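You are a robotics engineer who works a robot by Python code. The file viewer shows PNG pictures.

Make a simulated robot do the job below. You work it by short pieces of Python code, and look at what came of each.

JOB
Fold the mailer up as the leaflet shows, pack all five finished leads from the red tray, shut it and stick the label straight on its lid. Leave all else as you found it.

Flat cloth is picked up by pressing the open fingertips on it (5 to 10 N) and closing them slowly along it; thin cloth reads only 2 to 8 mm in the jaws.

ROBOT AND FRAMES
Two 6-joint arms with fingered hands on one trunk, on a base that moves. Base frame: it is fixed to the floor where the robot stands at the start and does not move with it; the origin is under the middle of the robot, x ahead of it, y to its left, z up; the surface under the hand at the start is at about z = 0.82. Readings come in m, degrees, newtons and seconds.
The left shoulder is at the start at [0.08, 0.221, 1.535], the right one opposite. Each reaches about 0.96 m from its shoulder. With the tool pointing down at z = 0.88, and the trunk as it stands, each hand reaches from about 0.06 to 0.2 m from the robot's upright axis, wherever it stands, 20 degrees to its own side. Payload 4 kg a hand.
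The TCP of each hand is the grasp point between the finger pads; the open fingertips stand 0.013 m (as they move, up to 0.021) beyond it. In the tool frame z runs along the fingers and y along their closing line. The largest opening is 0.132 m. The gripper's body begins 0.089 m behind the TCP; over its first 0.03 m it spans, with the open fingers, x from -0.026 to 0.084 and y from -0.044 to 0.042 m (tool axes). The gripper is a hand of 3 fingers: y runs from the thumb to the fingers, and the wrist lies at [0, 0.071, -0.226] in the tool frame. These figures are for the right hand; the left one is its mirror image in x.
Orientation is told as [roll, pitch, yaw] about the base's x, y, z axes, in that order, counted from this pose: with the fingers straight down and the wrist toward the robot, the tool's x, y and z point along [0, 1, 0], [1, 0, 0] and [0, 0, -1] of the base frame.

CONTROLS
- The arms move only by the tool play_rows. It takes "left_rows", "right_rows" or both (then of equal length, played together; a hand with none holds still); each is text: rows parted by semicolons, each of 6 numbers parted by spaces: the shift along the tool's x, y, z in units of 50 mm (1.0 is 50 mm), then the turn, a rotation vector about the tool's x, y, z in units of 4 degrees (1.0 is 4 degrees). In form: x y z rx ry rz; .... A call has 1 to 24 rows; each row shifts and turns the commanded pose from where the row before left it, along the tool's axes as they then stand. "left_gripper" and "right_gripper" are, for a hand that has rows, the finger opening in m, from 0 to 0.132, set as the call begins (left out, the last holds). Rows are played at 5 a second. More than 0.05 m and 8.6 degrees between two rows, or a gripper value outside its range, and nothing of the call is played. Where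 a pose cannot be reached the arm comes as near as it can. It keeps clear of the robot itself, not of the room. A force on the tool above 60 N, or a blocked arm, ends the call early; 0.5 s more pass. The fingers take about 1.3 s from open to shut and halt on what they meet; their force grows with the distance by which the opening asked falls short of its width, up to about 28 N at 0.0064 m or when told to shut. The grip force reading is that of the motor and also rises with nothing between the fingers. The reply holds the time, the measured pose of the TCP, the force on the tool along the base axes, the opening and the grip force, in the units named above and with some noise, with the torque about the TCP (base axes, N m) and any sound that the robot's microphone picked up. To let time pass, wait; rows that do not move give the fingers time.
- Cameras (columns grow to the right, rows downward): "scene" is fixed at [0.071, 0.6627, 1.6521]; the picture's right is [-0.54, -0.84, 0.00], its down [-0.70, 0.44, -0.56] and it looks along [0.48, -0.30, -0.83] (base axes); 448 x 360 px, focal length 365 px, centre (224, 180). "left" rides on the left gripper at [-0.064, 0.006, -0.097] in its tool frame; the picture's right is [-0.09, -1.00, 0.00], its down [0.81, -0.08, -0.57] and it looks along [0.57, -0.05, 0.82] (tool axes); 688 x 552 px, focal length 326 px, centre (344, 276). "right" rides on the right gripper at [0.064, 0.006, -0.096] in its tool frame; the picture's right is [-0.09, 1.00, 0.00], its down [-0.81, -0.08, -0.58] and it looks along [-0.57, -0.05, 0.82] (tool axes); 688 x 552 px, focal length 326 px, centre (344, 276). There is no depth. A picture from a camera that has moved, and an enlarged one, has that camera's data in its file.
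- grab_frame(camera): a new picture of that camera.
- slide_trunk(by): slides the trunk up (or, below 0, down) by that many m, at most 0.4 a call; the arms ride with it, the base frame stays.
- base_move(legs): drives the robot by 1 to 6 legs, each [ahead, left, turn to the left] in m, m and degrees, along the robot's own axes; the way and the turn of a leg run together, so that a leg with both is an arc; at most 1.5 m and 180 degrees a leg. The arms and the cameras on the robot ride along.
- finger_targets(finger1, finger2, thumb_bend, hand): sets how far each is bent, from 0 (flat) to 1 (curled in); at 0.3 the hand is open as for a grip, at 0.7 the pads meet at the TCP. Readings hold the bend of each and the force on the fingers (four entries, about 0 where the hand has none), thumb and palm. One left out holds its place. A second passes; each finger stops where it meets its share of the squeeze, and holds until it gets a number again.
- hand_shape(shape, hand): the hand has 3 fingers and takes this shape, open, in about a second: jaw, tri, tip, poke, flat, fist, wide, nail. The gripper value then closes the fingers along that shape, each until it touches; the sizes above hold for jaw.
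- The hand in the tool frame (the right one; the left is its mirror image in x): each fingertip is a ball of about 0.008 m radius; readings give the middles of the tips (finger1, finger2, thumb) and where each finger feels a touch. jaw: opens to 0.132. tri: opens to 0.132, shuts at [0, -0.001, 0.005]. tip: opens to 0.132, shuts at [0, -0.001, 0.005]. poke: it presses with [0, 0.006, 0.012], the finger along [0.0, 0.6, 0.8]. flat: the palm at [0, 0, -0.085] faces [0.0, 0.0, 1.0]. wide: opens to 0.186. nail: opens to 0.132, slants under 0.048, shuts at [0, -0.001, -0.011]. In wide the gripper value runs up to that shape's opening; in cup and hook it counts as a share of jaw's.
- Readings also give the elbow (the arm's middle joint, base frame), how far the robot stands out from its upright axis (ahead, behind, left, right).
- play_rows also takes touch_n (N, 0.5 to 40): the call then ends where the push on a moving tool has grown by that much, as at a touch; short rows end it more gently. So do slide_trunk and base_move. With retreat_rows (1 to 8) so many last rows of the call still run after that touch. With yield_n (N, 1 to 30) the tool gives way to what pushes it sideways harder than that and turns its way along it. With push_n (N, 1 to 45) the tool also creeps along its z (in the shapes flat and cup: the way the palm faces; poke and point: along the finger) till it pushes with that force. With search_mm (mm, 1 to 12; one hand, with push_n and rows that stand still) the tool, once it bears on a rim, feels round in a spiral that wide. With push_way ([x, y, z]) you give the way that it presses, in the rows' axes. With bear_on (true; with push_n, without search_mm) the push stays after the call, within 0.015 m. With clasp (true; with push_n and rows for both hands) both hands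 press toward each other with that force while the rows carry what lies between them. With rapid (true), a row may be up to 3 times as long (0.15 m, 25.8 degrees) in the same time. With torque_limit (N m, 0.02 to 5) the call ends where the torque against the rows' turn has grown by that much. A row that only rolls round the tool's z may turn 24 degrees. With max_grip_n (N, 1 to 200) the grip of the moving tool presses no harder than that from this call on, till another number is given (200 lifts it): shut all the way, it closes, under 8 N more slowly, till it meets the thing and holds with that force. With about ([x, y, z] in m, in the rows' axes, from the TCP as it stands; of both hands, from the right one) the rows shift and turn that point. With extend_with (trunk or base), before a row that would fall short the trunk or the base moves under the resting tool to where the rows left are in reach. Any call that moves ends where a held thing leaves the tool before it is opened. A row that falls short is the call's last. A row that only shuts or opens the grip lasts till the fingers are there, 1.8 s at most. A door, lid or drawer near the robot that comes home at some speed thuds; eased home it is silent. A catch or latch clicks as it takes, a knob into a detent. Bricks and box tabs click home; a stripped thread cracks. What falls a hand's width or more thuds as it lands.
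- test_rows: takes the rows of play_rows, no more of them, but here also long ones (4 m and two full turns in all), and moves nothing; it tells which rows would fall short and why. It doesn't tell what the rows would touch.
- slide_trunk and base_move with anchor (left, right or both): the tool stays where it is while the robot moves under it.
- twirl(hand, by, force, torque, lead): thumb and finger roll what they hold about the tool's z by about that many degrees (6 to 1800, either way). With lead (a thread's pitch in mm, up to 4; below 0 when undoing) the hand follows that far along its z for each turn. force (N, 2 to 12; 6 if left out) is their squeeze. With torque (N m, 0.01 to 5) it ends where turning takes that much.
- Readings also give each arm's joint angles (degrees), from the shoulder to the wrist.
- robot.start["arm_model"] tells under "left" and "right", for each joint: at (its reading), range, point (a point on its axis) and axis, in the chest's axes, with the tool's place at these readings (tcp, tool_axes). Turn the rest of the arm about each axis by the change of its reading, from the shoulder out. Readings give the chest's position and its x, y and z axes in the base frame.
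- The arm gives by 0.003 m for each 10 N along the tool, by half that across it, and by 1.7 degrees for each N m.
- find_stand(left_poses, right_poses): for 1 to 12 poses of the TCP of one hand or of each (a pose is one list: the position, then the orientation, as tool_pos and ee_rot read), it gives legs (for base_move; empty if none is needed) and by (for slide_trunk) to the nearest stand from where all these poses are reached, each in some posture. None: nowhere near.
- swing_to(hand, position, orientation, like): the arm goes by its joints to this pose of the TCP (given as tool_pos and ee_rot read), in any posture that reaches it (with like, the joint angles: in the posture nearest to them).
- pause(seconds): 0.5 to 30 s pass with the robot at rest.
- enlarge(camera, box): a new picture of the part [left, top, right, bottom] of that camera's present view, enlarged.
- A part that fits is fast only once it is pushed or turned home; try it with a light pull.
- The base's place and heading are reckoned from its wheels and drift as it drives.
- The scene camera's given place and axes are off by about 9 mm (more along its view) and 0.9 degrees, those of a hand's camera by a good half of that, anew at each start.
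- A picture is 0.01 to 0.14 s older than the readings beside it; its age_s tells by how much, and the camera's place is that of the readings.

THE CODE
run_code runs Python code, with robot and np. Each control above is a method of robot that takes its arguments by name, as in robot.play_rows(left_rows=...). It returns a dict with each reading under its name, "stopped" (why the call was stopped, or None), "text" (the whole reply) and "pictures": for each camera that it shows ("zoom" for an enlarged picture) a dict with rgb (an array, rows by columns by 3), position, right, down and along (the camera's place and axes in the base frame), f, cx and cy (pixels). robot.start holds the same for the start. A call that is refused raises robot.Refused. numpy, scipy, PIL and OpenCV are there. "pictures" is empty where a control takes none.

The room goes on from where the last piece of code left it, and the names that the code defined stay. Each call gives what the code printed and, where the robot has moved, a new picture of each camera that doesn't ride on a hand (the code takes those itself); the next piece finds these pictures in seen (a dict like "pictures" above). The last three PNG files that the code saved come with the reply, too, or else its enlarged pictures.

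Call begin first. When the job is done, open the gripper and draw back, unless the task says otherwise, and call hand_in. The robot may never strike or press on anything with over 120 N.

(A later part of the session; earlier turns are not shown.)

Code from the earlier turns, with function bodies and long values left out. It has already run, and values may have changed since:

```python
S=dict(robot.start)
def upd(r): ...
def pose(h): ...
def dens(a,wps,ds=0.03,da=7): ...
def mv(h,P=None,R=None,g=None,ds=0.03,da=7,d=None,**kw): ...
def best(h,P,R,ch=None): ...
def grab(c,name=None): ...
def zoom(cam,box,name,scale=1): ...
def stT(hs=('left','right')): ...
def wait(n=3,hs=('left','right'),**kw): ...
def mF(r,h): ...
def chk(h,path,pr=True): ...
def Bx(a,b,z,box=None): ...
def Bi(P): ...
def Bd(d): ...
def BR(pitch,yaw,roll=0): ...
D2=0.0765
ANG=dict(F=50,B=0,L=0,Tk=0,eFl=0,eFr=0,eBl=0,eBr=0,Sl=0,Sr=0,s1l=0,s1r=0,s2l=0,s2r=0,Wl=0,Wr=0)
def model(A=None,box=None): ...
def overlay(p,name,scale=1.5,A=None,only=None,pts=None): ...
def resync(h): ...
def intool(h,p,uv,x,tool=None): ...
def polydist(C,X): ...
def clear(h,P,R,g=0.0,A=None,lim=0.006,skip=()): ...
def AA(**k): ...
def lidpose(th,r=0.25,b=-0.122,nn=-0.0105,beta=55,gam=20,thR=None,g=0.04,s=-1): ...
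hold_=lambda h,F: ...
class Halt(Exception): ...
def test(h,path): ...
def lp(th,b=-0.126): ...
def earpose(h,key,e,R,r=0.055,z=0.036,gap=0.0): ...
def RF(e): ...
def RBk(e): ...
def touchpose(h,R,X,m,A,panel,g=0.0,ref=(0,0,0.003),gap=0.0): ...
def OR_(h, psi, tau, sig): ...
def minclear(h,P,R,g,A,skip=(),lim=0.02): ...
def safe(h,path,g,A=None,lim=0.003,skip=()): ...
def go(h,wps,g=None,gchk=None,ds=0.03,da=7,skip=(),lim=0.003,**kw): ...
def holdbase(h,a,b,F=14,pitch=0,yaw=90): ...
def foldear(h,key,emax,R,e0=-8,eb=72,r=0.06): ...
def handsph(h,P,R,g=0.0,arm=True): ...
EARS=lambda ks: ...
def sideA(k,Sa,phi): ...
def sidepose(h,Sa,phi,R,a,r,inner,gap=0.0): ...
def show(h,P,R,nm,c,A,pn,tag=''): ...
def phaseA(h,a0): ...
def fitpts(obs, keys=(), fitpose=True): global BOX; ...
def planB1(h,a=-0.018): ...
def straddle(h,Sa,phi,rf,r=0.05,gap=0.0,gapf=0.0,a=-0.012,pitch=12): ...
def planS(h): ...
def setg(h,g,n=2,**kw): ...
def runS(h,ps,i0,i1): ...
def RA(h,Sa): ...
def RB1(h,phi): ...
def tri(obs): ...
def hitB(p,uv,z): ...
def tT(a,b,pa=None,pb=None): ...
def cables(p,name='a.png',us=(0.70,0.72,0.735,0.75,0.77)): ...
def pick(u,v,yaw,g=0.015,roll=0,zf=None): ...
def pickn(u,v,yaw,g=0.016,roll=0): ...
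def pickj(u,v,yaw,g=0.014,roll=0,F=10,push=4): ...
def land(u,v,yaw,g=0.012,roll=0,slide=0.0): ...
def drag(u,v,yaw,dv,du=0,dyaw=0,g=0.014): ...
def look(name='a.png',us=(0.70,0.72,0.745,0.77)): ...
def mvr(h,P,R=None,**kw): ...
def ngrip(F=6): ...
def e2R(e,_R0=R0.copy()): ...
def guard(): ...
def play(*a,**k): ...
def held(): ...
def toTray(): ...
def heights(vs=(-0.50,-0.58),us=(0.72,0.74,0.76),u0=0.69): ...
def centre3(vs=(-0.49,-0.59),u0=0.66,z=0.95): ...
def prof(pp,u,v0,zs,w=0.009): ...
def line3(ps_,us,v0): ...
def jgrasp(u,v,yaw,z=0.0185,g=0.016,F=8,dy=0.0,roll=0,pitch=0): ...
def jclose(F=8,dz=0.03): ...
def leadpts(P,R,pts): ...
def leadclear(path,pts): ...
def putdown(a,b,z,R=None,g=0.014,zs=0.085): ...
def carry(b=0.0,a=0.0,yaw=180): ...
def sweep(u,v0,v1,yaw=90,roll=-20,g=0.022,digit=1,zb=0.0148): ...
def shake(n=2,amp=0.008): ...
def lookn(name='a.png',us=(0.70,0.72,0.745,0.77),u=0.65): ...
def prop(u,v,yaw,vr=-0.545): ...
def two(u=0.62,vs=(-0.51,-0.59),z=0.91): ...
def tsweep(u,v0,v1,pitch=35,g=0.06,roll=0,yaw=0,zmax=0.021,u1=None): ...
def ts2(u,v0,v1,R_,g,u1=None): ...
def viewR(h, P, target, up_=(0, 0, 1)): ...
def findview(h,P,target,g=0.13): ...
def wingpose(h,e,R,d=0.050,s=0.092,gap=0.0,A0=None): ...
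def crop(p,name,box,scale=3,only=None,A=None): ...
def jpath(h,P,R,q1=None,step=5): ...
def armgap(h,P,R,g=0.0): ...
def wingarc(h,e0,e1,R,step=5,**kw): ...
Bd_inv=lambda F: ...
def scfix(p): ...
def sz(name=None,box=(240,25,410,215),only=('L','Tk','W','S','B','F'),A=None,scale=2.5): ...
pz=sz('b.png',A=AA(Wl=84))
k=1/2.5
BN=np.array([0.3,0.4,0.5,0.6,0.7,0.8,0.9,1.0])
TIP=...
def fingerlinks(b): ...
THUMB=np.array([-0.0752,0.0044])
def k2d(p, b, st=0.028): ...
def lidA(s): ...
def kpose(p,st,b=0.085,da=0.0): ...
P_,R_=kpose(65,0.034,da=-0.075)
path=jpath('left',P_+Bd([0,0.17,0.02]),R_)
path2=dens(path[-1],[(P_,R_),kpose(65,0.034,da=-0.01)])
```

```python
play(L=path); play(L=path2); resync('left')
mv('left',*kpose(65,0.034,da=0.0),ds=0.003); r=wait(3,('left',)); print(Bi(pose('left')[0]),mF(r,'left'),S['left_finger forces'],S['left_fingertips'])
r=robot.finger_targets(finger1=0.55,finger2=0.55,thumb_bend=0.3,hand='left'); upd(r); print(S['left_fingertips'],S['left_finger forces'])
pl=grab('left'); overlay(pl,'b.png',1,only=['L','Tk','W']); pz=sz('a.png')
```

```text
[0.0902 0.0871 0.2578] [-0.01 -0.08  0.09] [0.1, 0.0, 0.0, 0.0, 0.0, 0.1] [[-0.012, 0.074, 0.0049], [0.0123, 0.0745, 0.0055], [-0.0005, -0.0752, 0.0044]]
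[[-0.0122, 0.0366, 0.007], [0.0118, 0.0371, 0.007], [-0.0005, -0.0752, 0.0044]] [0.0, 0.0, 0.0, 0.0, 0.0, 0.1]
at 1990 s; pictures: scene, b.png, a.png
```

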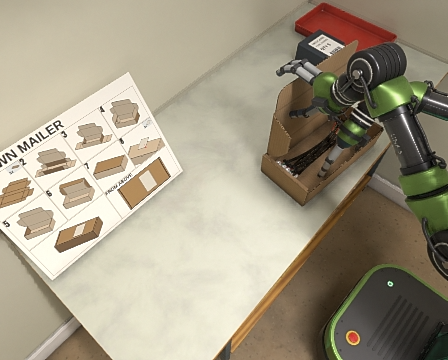

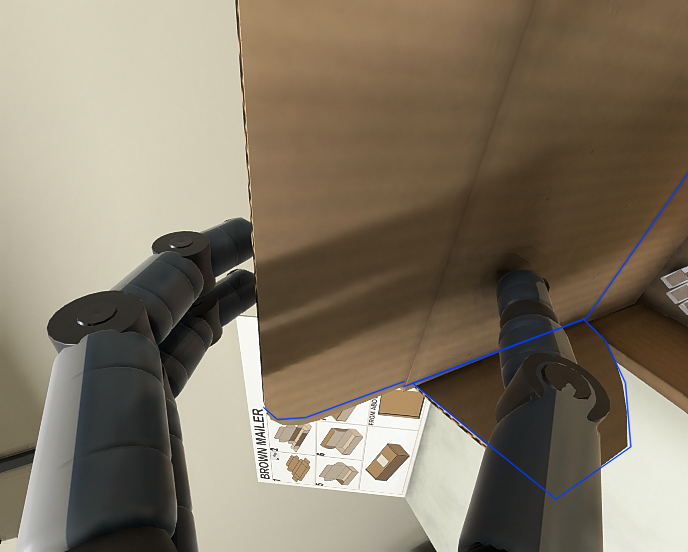

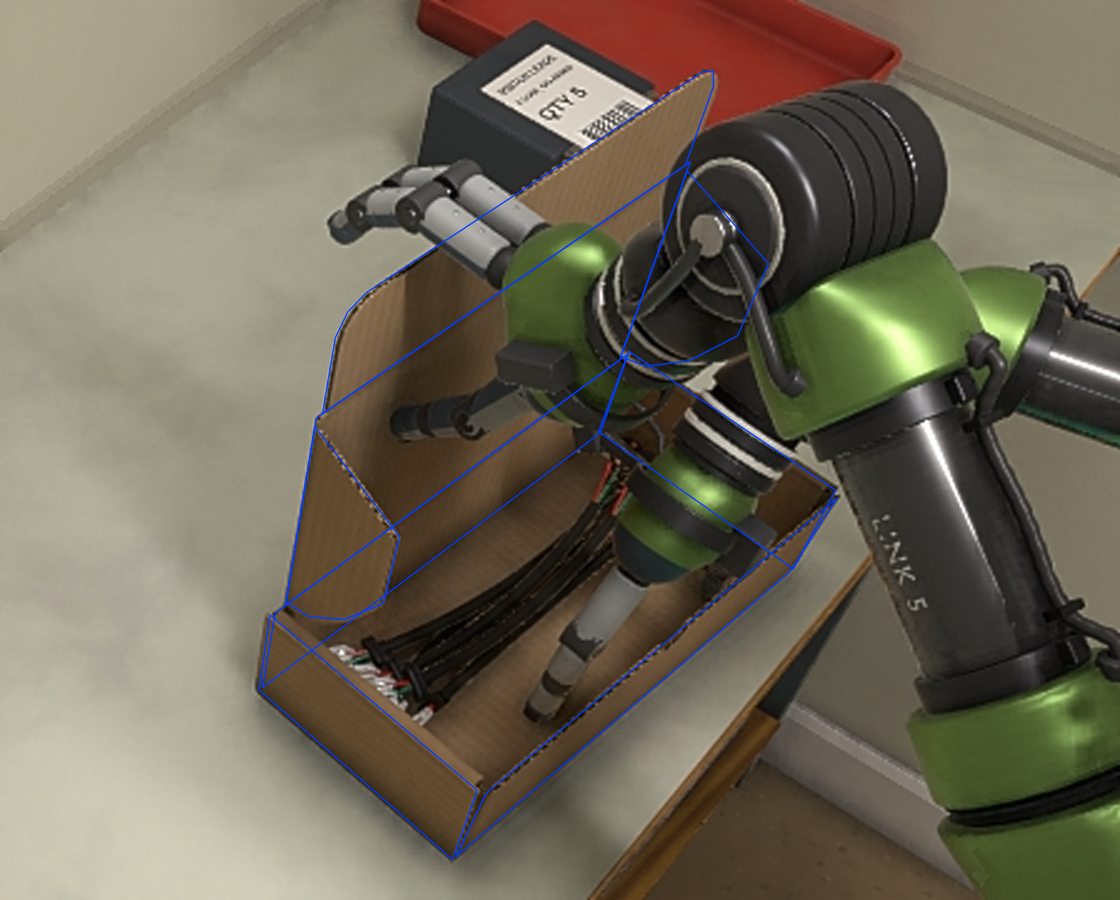

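```python
def fb(b,h='left'):
    r=robot.finger_targets(finger1=b,finger2=b,hand=h); upd(r); print('bend',b,r[h+'_bend'],S[h+'_finger forces'],r.get(h+'_touch'),np.round(Bd_inv(np.array(S[h+'_ft_force'])),1))
def kp(p,st,da=0.0):
    r=mv('left',*kpose(p,st,da=da),ds=0.004,da=2.5); r=wait(2,('left',)); print('pose',p,st,r['left_bend'],S['left_finger forces'],r.get('left_touch'),np.round(Bd_inv(mF(r,'left')),1))
fb(0.64); fb(0.70); kp(73,0.032); fb(0.76); fb(0.82)
pl=grab('left'); overlay(pl,'b.png',1,only=['L','Tk','W'],A=AA(Tk=30)); pz=sz('a.png',A=AA(Tk=30))
```

```text
bend 0.64 [0.64, 0.64, 0.28] [0.0, 0.0, 0.0, 0.0, 0.0, 0.0] None [-0.  -1.2  1.1]
bend 0.7 [0.7, 0.7, 0.28] [0.0, 0.0, 0.0, 0.1, 0.1, 0.1] None [0.3 0.4 0. ]
pose 73 0.032 [0.71, 0.71, 0.22] [1.8, 1.4, 0.1, 0.0, 2.9, 0.0] [[-0.0122, 0.022, -0.0224], [0.0119, 0.0221, -0.0228], [0.0003, -0.0714, 0.0116]] [-1.1 -0.1  0.9]
bend 0.76 [0.75, 0.74, 0.27] [2.5, 2.1, 0.0, 0.0, 3.4, 0.1] [[-0.0118, 0.0199, -0.026], [0.0118, 0.0193, -0.0259], [0.0004, -0.0707, 0.0113]] [-1.6 -1.1  2.8]
bend 0.82 [0.79, 0.79, 0.23] [2.9, 1.8, 0.0, 0.0, 5.1, 0.1] [[-0.0121, 0.018, -0.0292], [0.0118, 0.0176, -0.0307], [0.0, -0.0712, 0.0118]] [-2.  -0.5  2.7]
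at 1996 s; pictures: scene, b.png, a.png
```

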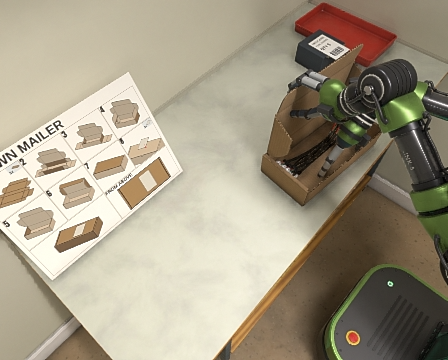

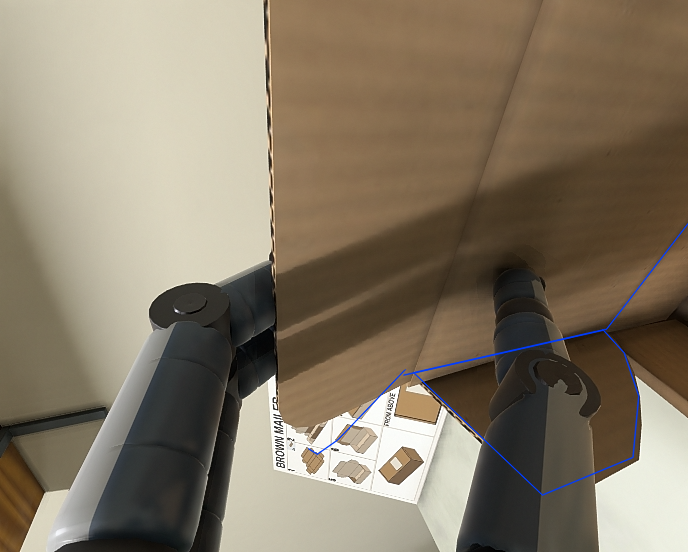

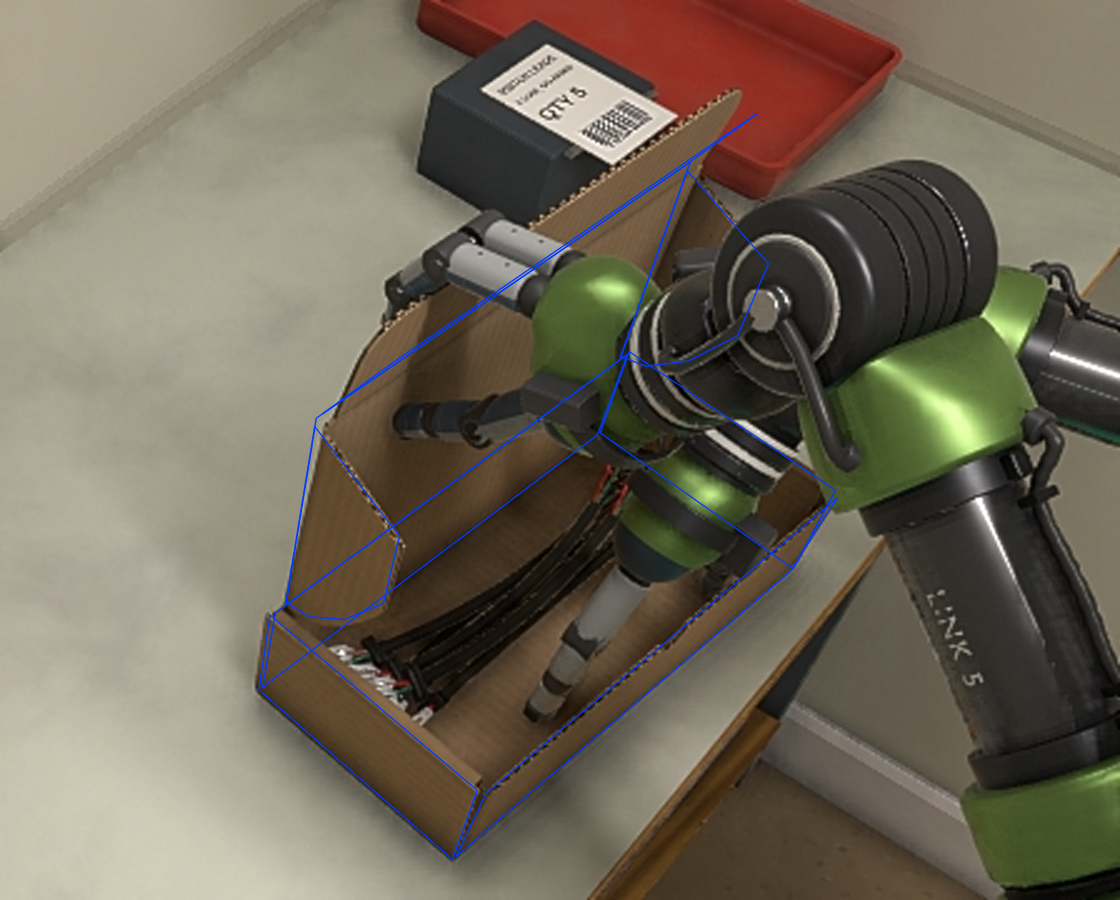

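```python
fb(0.88); fb(0.92); kp(79,0.033,da=0.001); kp(85,0.035,da=0.002)
pl=grab('left'); overlay(pl,'b.png',1,only=['L','Tk','W'],A=AA(Tk=60)); pz=sz('a.png',A=AA(Tk=60))
```

```text
bend 0.88 [0.81, 0.81, 0.22] [3.9, 3.0, 0.0, 0.0, 9.7, 0.0] [[-0.0121, -0.0125, -0.0165], [0.0121, -0.0141, -0.0153], [-0.0002, -0.072, 0.0107]] [-3.6 -0.4  2.8]
bend 0.92 [0.84, 0.84, 0.2] [5.0, 4.0, 0.0, 0.0, 12.8, 0.0] [[-0.0126, -0.0149, -0.019], [0.0126, -0.0172, -0.0185], [0.0001, -0.0729, 0.0103]] [-3.7  0.8  3.6]
pose 79 0.033 [0.83, 0.83, 0.19] [5.8, 4.7, 0.1, 0.1, 15.4, 0.1] [[-0.0125, -0.0157, -0.0184], [0.0118, -0.0157, -0.0178], [0.0002, -0.0738, 0.0098]] [-4.8  1.2  3.8]
pose 85 0.035 [0.83, 0.83, 0.19] [6.1, 5.5, 0.0, 0.0, 17.0, 0.0] [[-0.0127, -0.0161, -0.0172], [0.0126, -0.0159, -0.0168], [-0.001, -0.0738, 0.0109]] [-5.2  2.2  5.5]
at 2002 s; pictures: scene, b.png, a.png
```

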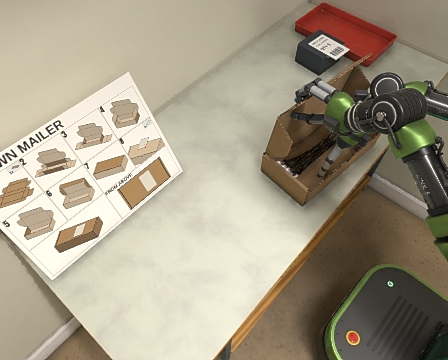

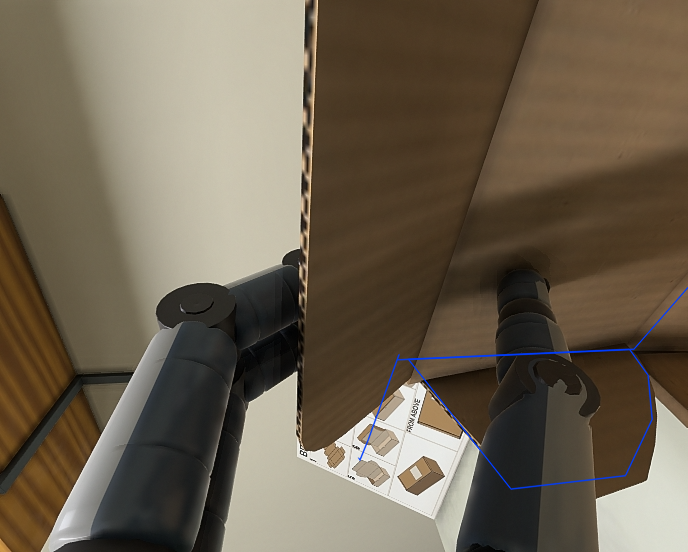

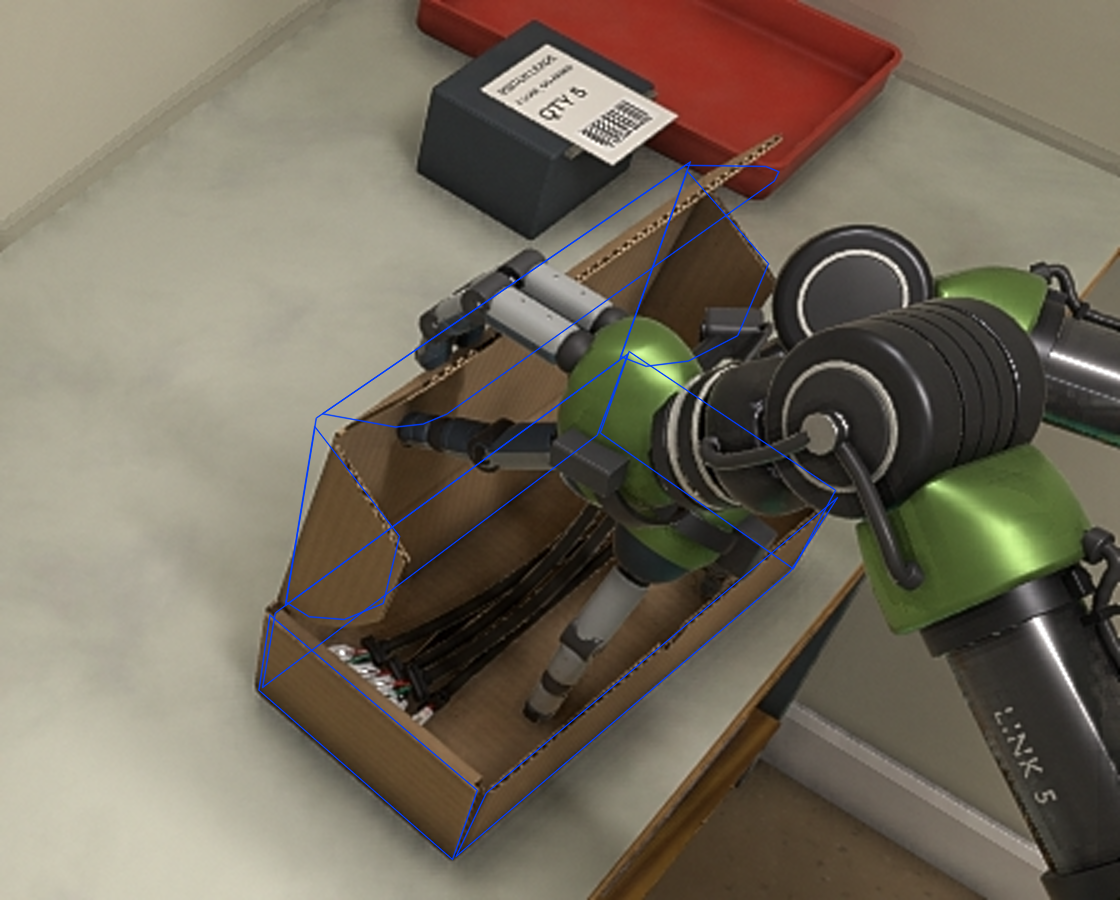

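```python
k=1/2.5
ANG.update(Tk=35,L=10,B=87)
fitpts([(pl,'L',2,(411,379)),(pl,'L',1,(636,349)),(pz,'L',2,(337*k,434*k)),(pz,'Wl',4,(407*k,559*k)),(pz,'L',1,(279*k,603*k)),(pz,'Tk',6,(780*k,137*k)),(pl,'Tk',4,(299,436))],keys=('B','L','Tk'),fitpose=False)
P_,R_=pose('left'); M=model()
for nm,c in (('f',np.array([0,-0.016,-0.017])),('t',np.array([0,-0.0738,0.0109]))): print(nm,Bi(P_+R_@c))
print('crease',Bi(M['L'][2]),'tip',Bi(M['Tk'][4]),'hinge',Bi(M['L'][1])); print(S['left_fingertips']); stT()
overlay(pl,'b.png',1,only=['L','Tk','W']); overlay(pz,'a.png',2.5,only=['L','Tk','W','S','B'])
```

```text
[90.5559  4.3907 30.144 ] [-6.3 -1.  -2.7 -0.3 -1.4 -0.8  1.8 -1.8  2.4  0.8  0.4 -1.2 -3.9  3.3]
f [0.0448 0.0869 0.248 ]
t [0.0651 0.0871 0.1871]
crease [0.063  0.1463 0.2224] tip [0.0245 0.125  0.2773] hinge [0.0758 0.1463 0.0745]
[[-0.0121, -0.0117, -0.0127], [0.0123, -0.0129, -0.0118], [0.0, -0.0747, 0.0049]]
  left T [0.5475 0.0577 1.0823] F [-6.1  0.7  6.3] gap 0.0516 gf 14.5 q [-22, -2, 0, 116, -12, -72, 16]
  right T [ 0.4337 -0.0498  0.8355] F [-0.7  1.1 20.5] gap 0.1316 gf 0.0 q [-16, 6, 0, 85, 37, -76, 106]
at 2002 s; pictures: b.png, a.png
```

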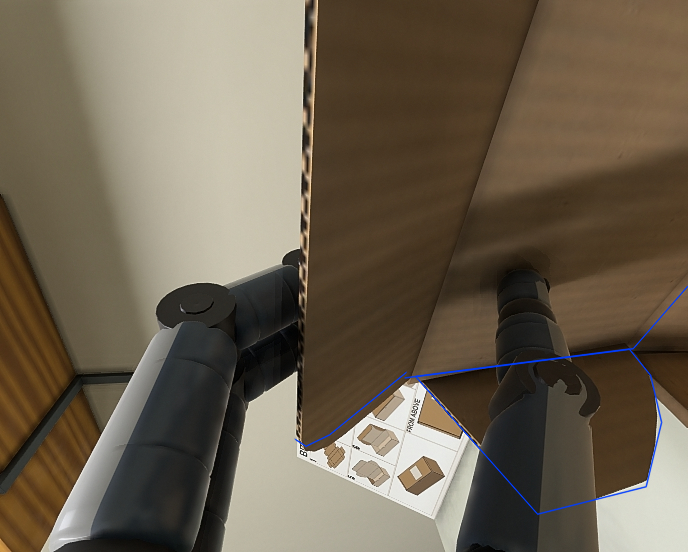

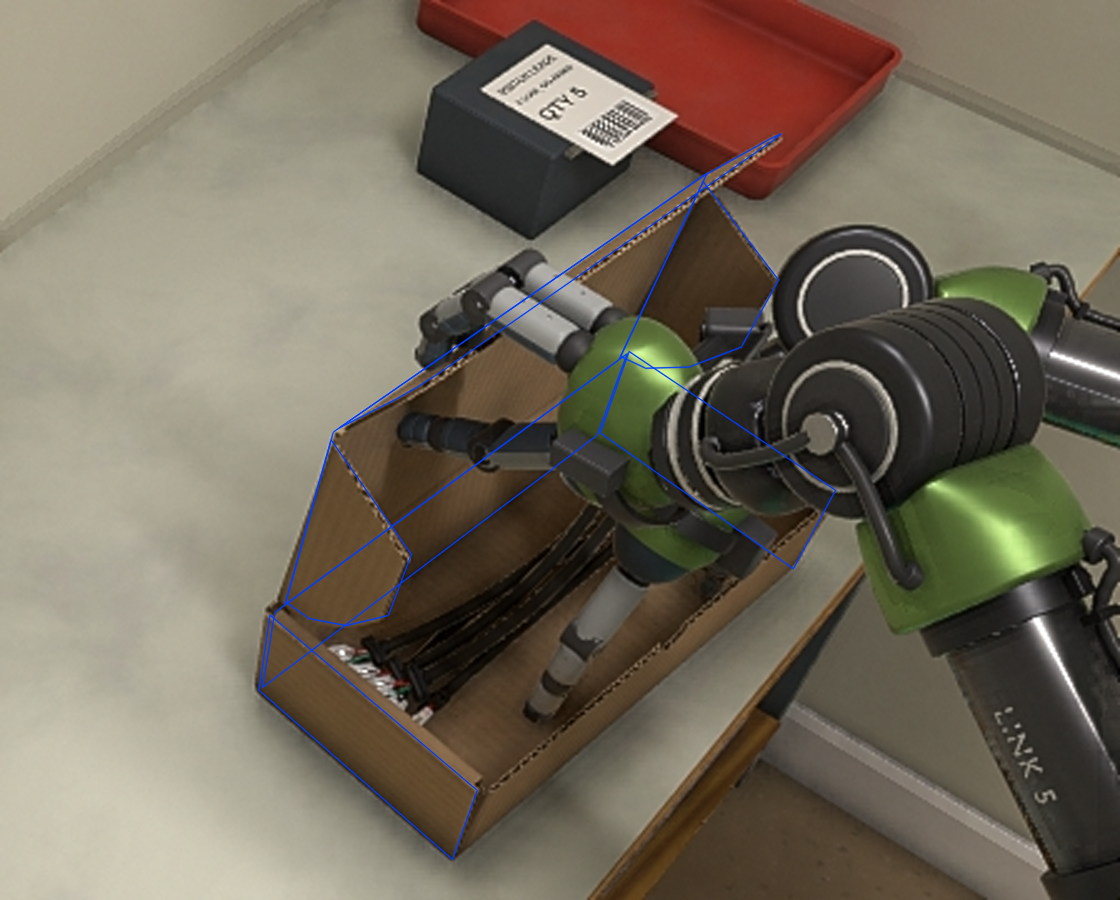

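```python
Ak=dict(ANG); ANG.update(B=90.9,L=-0.6)
fb(1.0); print(S['left_fingertips'])
kp(90,0.035,da=0.002); print(S['left_fingertips'])
pl=grab('left'); A_=AA(Tk=60,L=4); overlay(pl,'b.png',1,only=['L','Tk','W'],A=A_); pz=sz('a.png',A=A_)
```

```text
bend 1.0 [0.83, 0.83, 0.19] [5.8, 5.5, 0.0, 0.0, 17.7, 0.1] [[-0.0113, -0.0166, -0.0176], [0.0119, -0.0169, -0.0178], [0.0007, -0.073, 0.0109]] [-5.6  0.4  5.2]
[[-0.0123, -0.0134, -0.014], [0.0119, -0.0133, -0.0141], [0.0, -0.0747, 0.0049]]
pose 90 0.035 [0.83, 0.83, 0.19] [5.4, 5.2, 0.1, 0.0, 17.5, 0.0] [[-0.0123, -0.0162, -0.0183], [0.0119, -0.0172, -0.0176], [-0.0006, -0.0742, 0.0106]] [-5.1  1.5  3.4]
[[-0.0123, -0.0134, -0.014], [0.0119, -0.0133, -0.0141], [0.0, -0.0747, 0.0049]]
at 2004 s; pictures: scene, b.png, a.png
```

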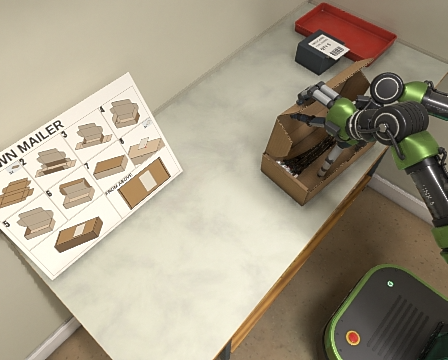

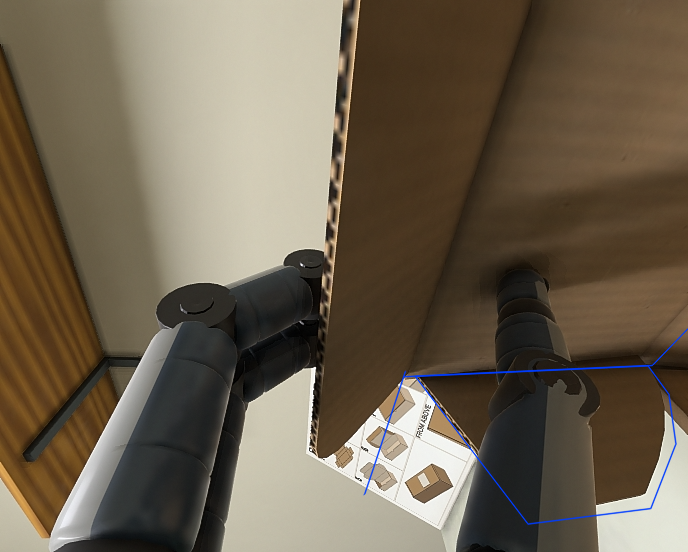

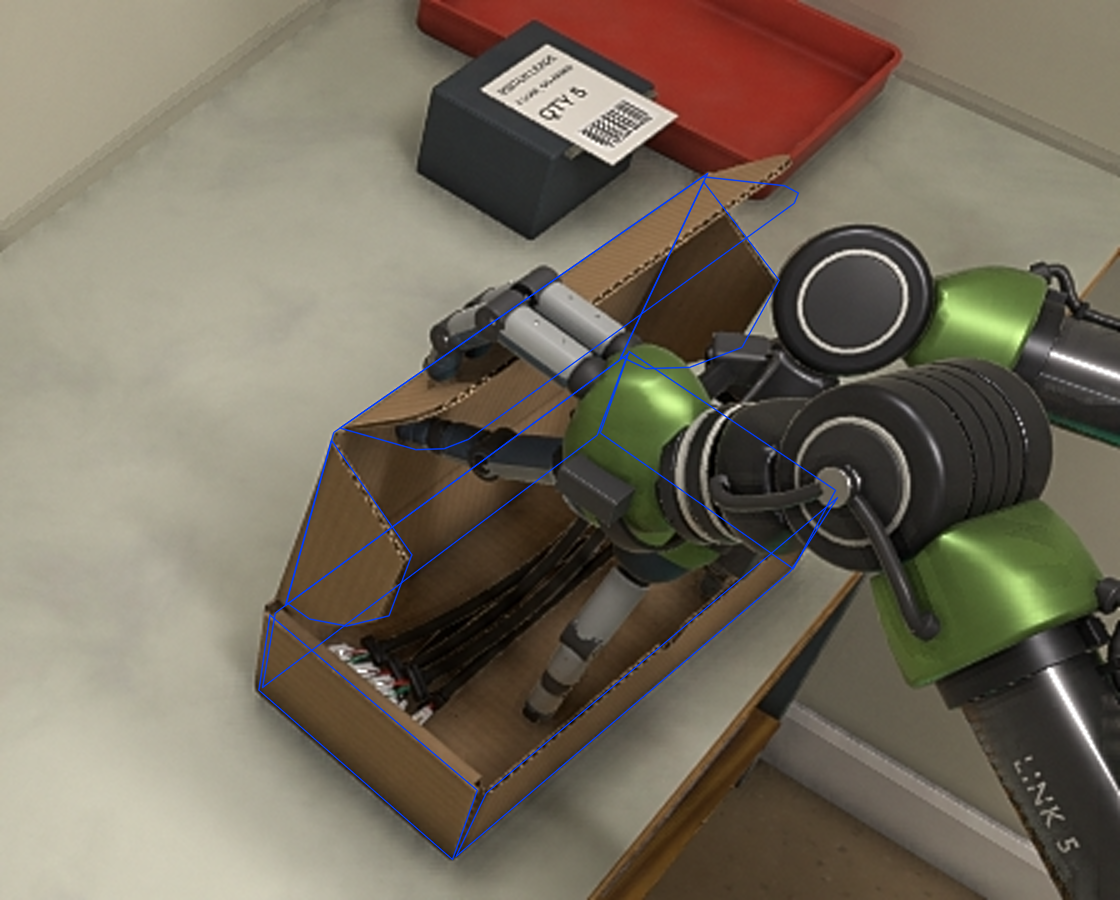

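```python
kp(90,0.026,da=0.002); kp(90,0.018,da=0.002); print(S['left_fingertips'])
fb(0.9); fb(0.96); print(S['left_fingertips'])
pl=grab('left'); A_=AA(Tk=50,L=4); overlay(pl,'b.png',1,only=['L','Tk','W'],A=A_); pz=sz('a.png',A=A_)
```

```text
pose 90 0.026 [0.85, 0.85, 0.16] [3.8, 3.7, 0.1, 0.0, 12.1, 0.0] [[-0.0104, -0.0188, -0.0197], [0.0112, -0.0183, -0.0191], [0.0001, -0.077, 0.0098]] [-2.8  0.3 -4. ]
pose 90 0.018 [0.86, 0.86, 0.15] [3.8, 3.6, 0.0, 0.0, 12.1, 0.0] [[-0.0112, -0.0204, -0.0231], [0.0115, -0.0215, -0.0222], [-0.0003, -0.0792, 0.0093]] [-2.7  0.7 -5.1]
[[-0.0115, -0.0159, -0.019], [0.012, -0.0158, -0.0176], [-0.0003, -0.0802, 0.0036]]
bend 0.9 [0.9, 0.9, 0.15] [4.4, 3.6, 0.1, 0.0, 12.8, 0.1] [[-0.0118, -0.0238, -0.029], [0.0123, -0.0239, -0.0285], [0.0001, -0.0788, 0.0088]] [-3.5 -0.3 -4.8]
bend 0.96 [0.92, 0.92, 0.15] [3.4, 3.3, 0.0, 0.1, 11.2, 0.0] [[-0.0116, -0.0237, -0.0329], [0.012, -0.0233, -0.032], [-0.0003, -0.0793, 0.0098]] [-3.  -1.6 -4.9]
[[-0.0121, -0.0183, -0.03], [0.0122, -0.0189, -0.0294], [-0.0009, -0.0799, 0.0027]]
at 2010 s; pictures: scene, b.png, a.png
```

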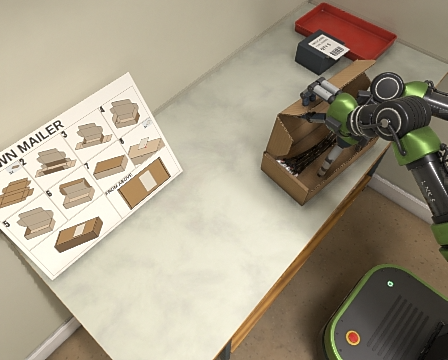

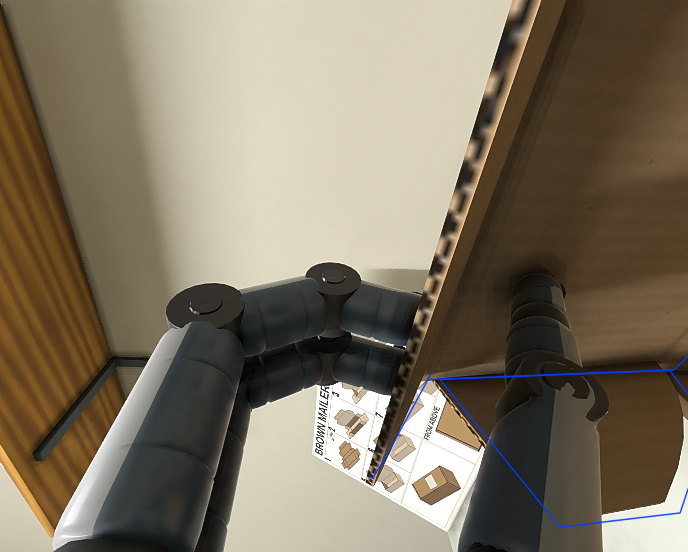

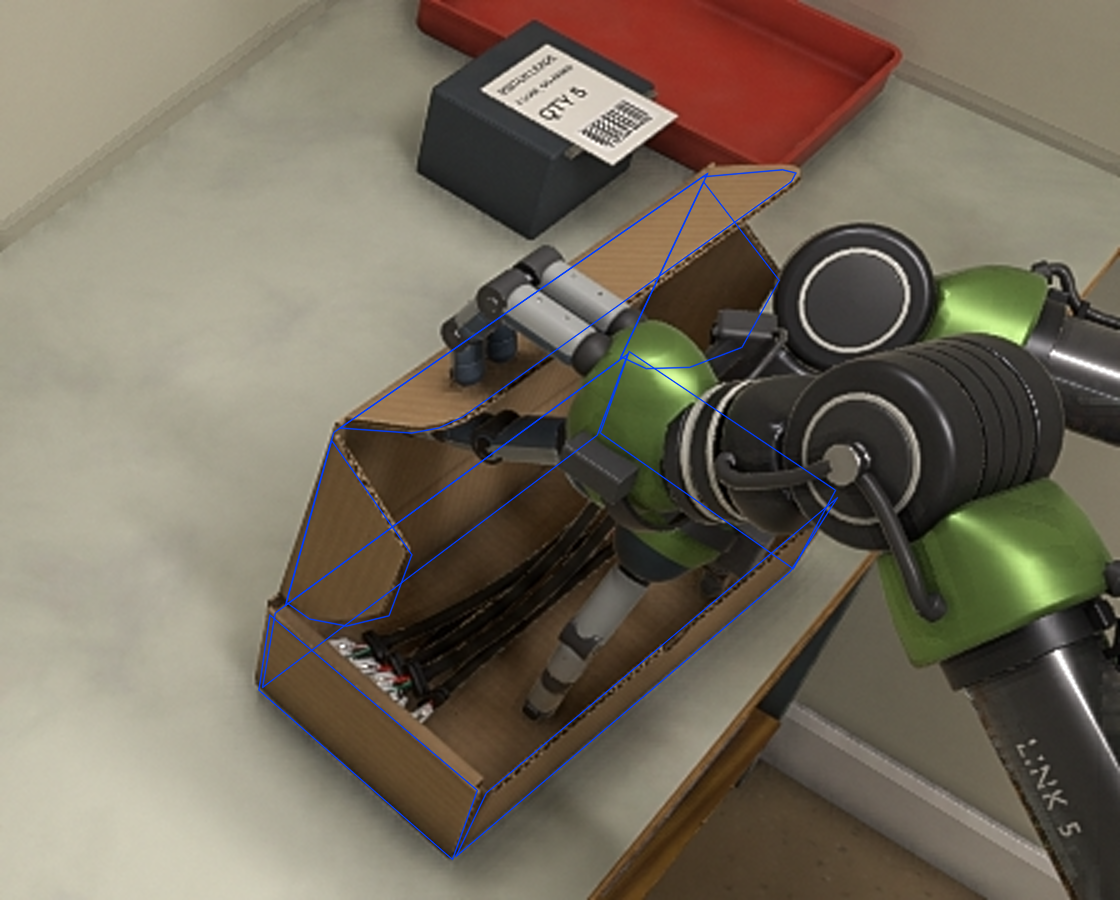

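```python
kp(90,0.028,da=0.002); kp(90,0.038,da=0.002); print(S['left_fingertips'])
pz=sz('a.png',A=AA(Tk=70,L=4))
kp(90,0.048,da=0.001); print(S['left_fingertips'])
pl=grab('left'); A_=AA(Tk=85,L=3); overlay(pl,'b.png',1,only=['L','Tk','W'],A=A_); pz=sz('c.png',A=A_)
```

```text
pose 90 0.028 [0.92, 0.92, 0.17] [3.3, 3.2, 0.0, 0.0, 9.2, 0.1] [[-0.0114, -0.0246, -0.0332], [0.0116, -0.0246, -0.0318], [0.0004, -0.0782, 0.0099]] [-2.7 -0.8 -2.3]
pose 90 0.038 [0.92, 0.92, 0.21] [3.5, 4.2, 0.0, 0.1, 9.5, 0.0] [[-0.0108, -0.0269, -0.027], [0.0118, -0.0273, -0.0252], [-0.0002, -0.073, 0.0118]] [-3.7  0.6  4.6]
[[-0.0121, -0.0183, -0.03], [0.0122, -0.0189, -0.0294], [0.001, -0.0732, 0.0059]]
pose 90 0.048 [0.93, 0.92, 0.26] [3.2, 3.3, 0.1, 0.0, 6.2, 0.0] [[-0.0111, -0.0269, -0.0304], [0.0124, -0.0273, -0.0262], [0.0, -0.0664, 0.0148]] [-3.3  0.9  7.4]
[[-0.0115, -0.0186, -0.0322], [0.0122, -0.0189, -0.0293], [0.0004, -0.0661, 0.0074]]
at 2016 s; pictures: scene, a.png, b.png, c.png
```

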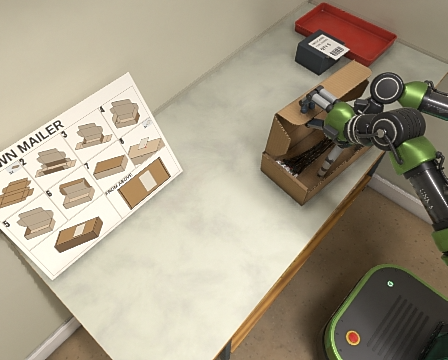

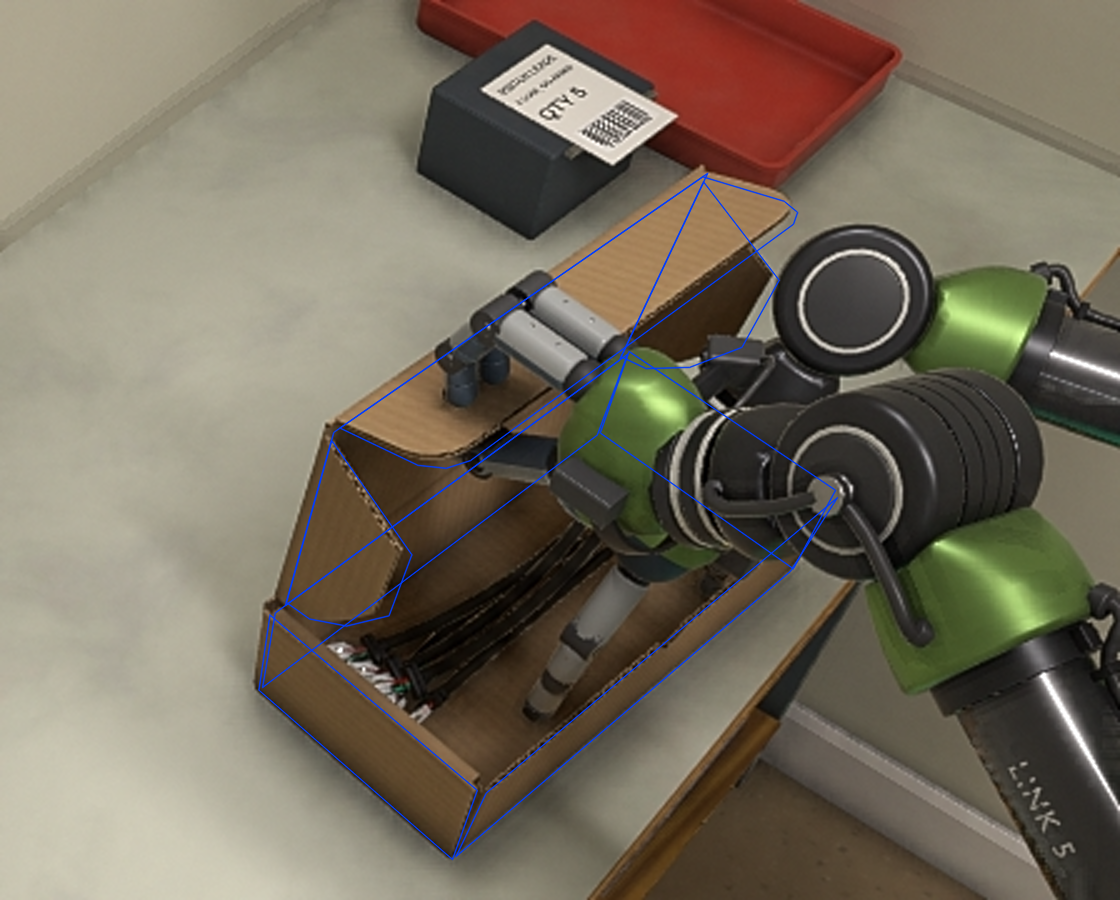

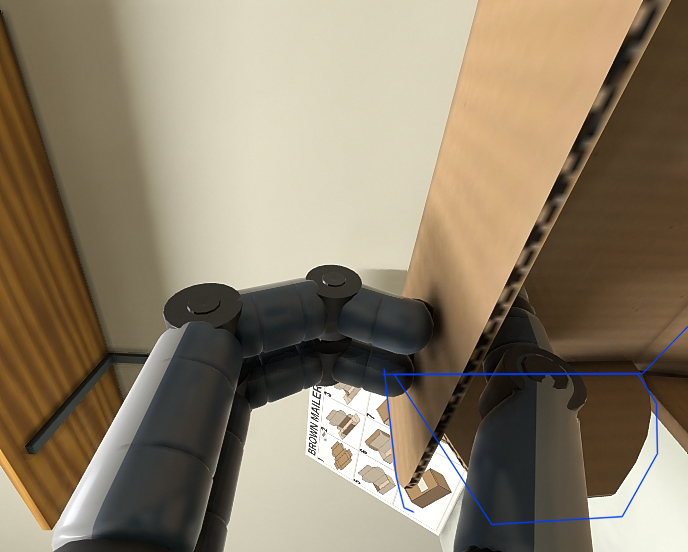

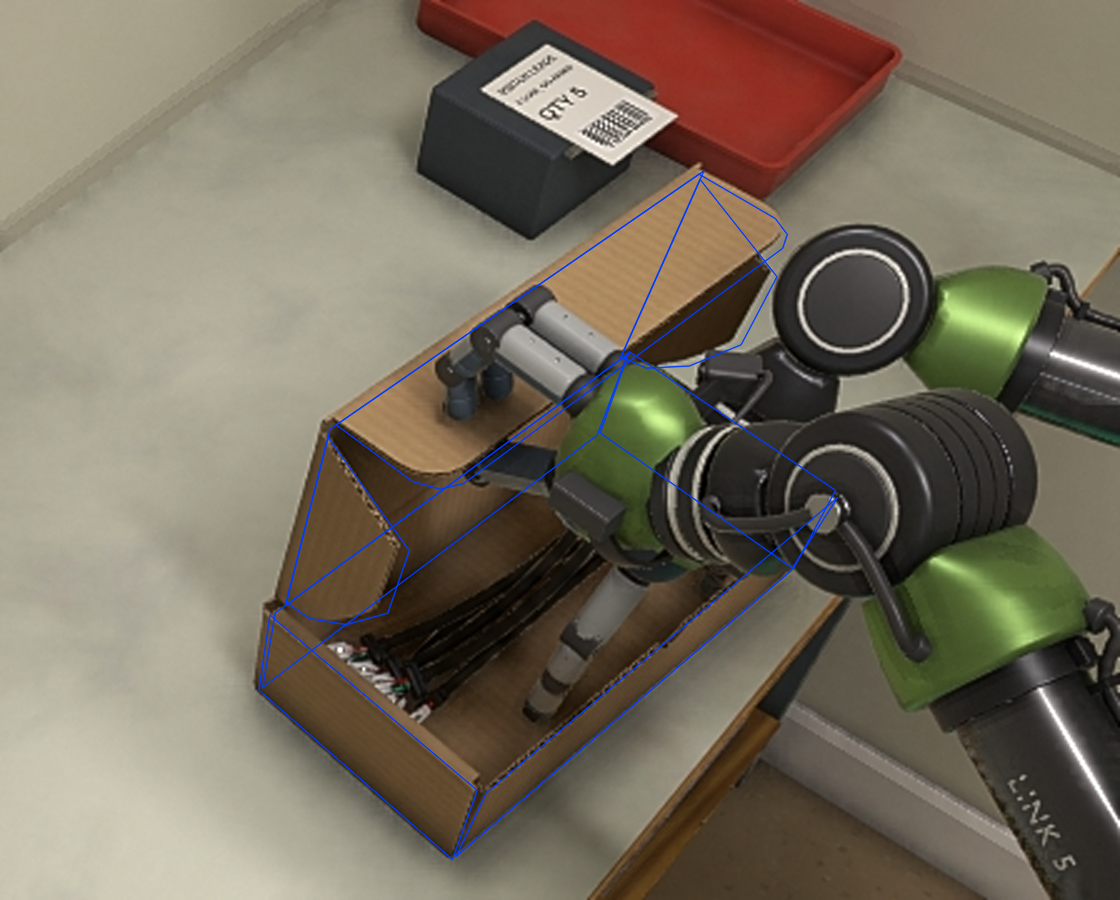

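```python
print(armgap('left',*kpose(90,0.060),0.132),chk('left',[kpose(90,0.060)]))
kp(90,0.060,da=-0.001); print(S['left_fingertips'])
pl=grab('left'); A_=AA(Tk=94,L=2); overlay(pl,'b.png',1,only=['L','Tk','W'],A=A_); pz=sz('c.png',A=A_)
```

```text
left min margin 37.1 end q [-23.  -6.   0. 110. -16. -57.  21.]
(np.float64(0.025), 'cam', 'flange') 37.096987715572766
pose 90 0.06 [0.98, 0.92, 0.3] [0.0, 6.2, 0.0, 0.1, 2.3, 0.1] [None, [0.0099, -0.0272, -0.0264], [0.0001, -0.064, 0.0158]] [-1.8  0.   7.3]
[[-0.0118, -0.0179, -0.0409], [0.0119, -0.0178, -0.0306], [-0.0003, -0.0651, 0.0091]]
at 2018 s; pictures: scene, b.png, c.png
```

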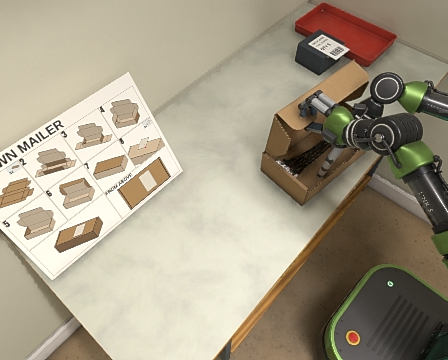

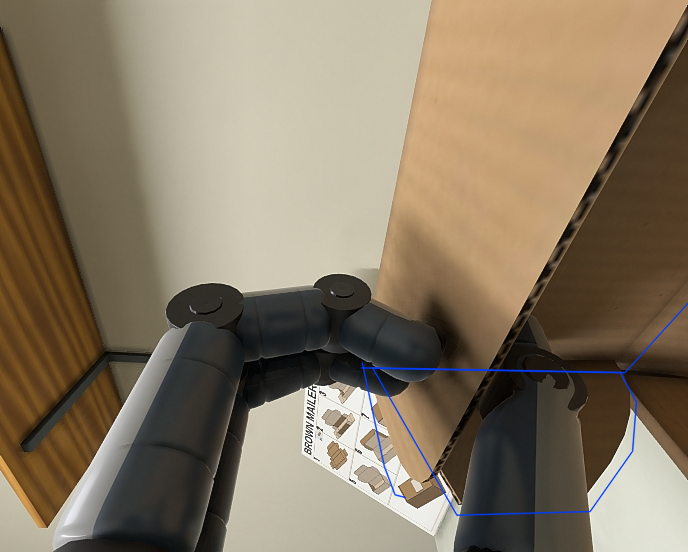

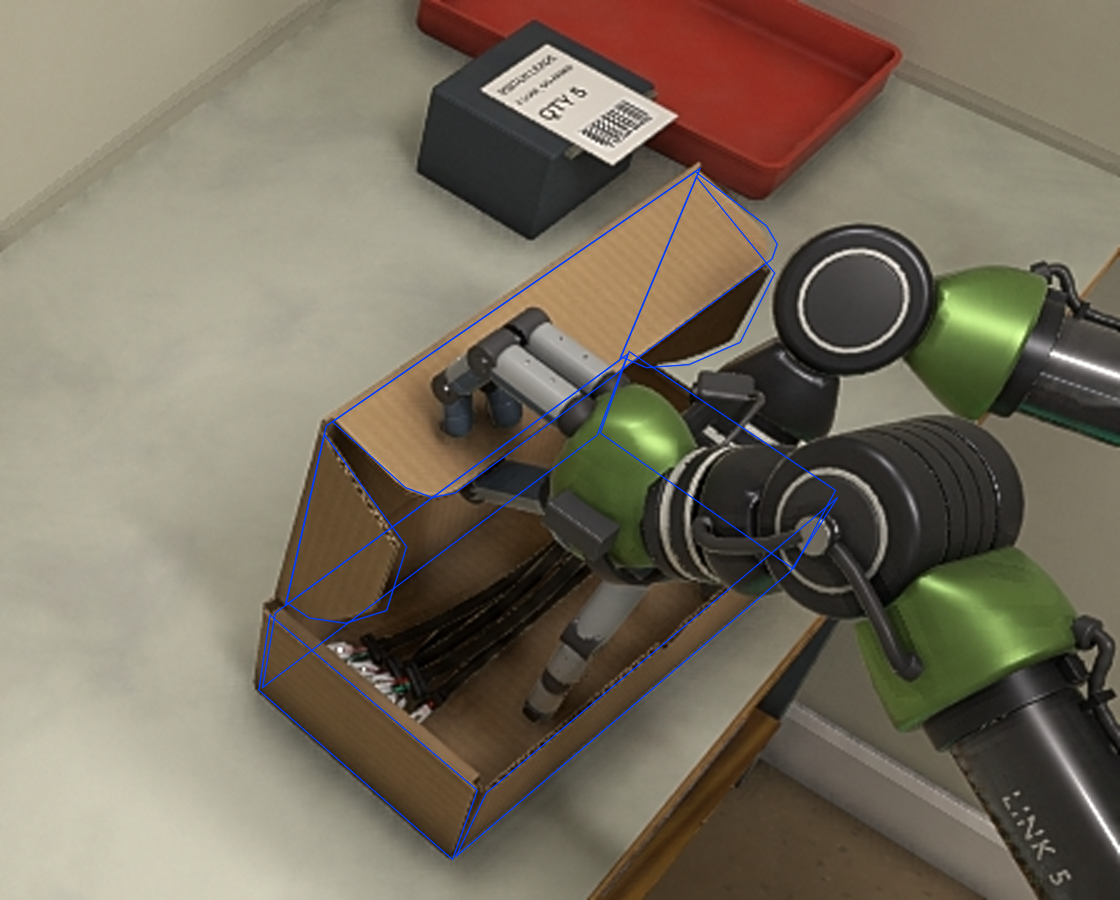

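```python
kp(90,0.04,da=-0.004); kp(88,0.022,da=-0.008); 
r=robot.finger_targets(finger1=0.5,finger2=0.5,thumb_bend=0.3,hand='left'); upd(r); print(S['left_finger forces'])
mv('left',*kpose(85,0.022,da=-0.085),ds=0.01,g=0.132)
go('left',[(Bx(-0.01,0.27,0.25),BR(70,0))],g=0.132,lim=0.0)
pz=sz('c.png',A=AA(Tk=65))
```

```text
pose 90 0.04 [0.98, 0.96, 0.29] [0.1, 2.5, 0.0, 0.0, 1.6, 0.0] [None, [0.0116, -0.0296, -0.0358], [0.0, -0.059, 0.0178]] [ 0.1 -0.3  1.4]
  STOPPED stopped in row 5 (left hand): the held thing left the tool; the commanded pose is now the measured one False
pose 88 0.022 [0.98, 0.97, 0.21] [0.1, 1.7, 0.0, 0.0, 0.1, 0.0] [None, [0.0115, -0.0289, -0.0381], None] [-0.6 -0.5  1.7]
[0.0, 0.1, 0.1, 0.0, 0.0, 0.0]
at 2029 s; pictures: scene, c.png
```

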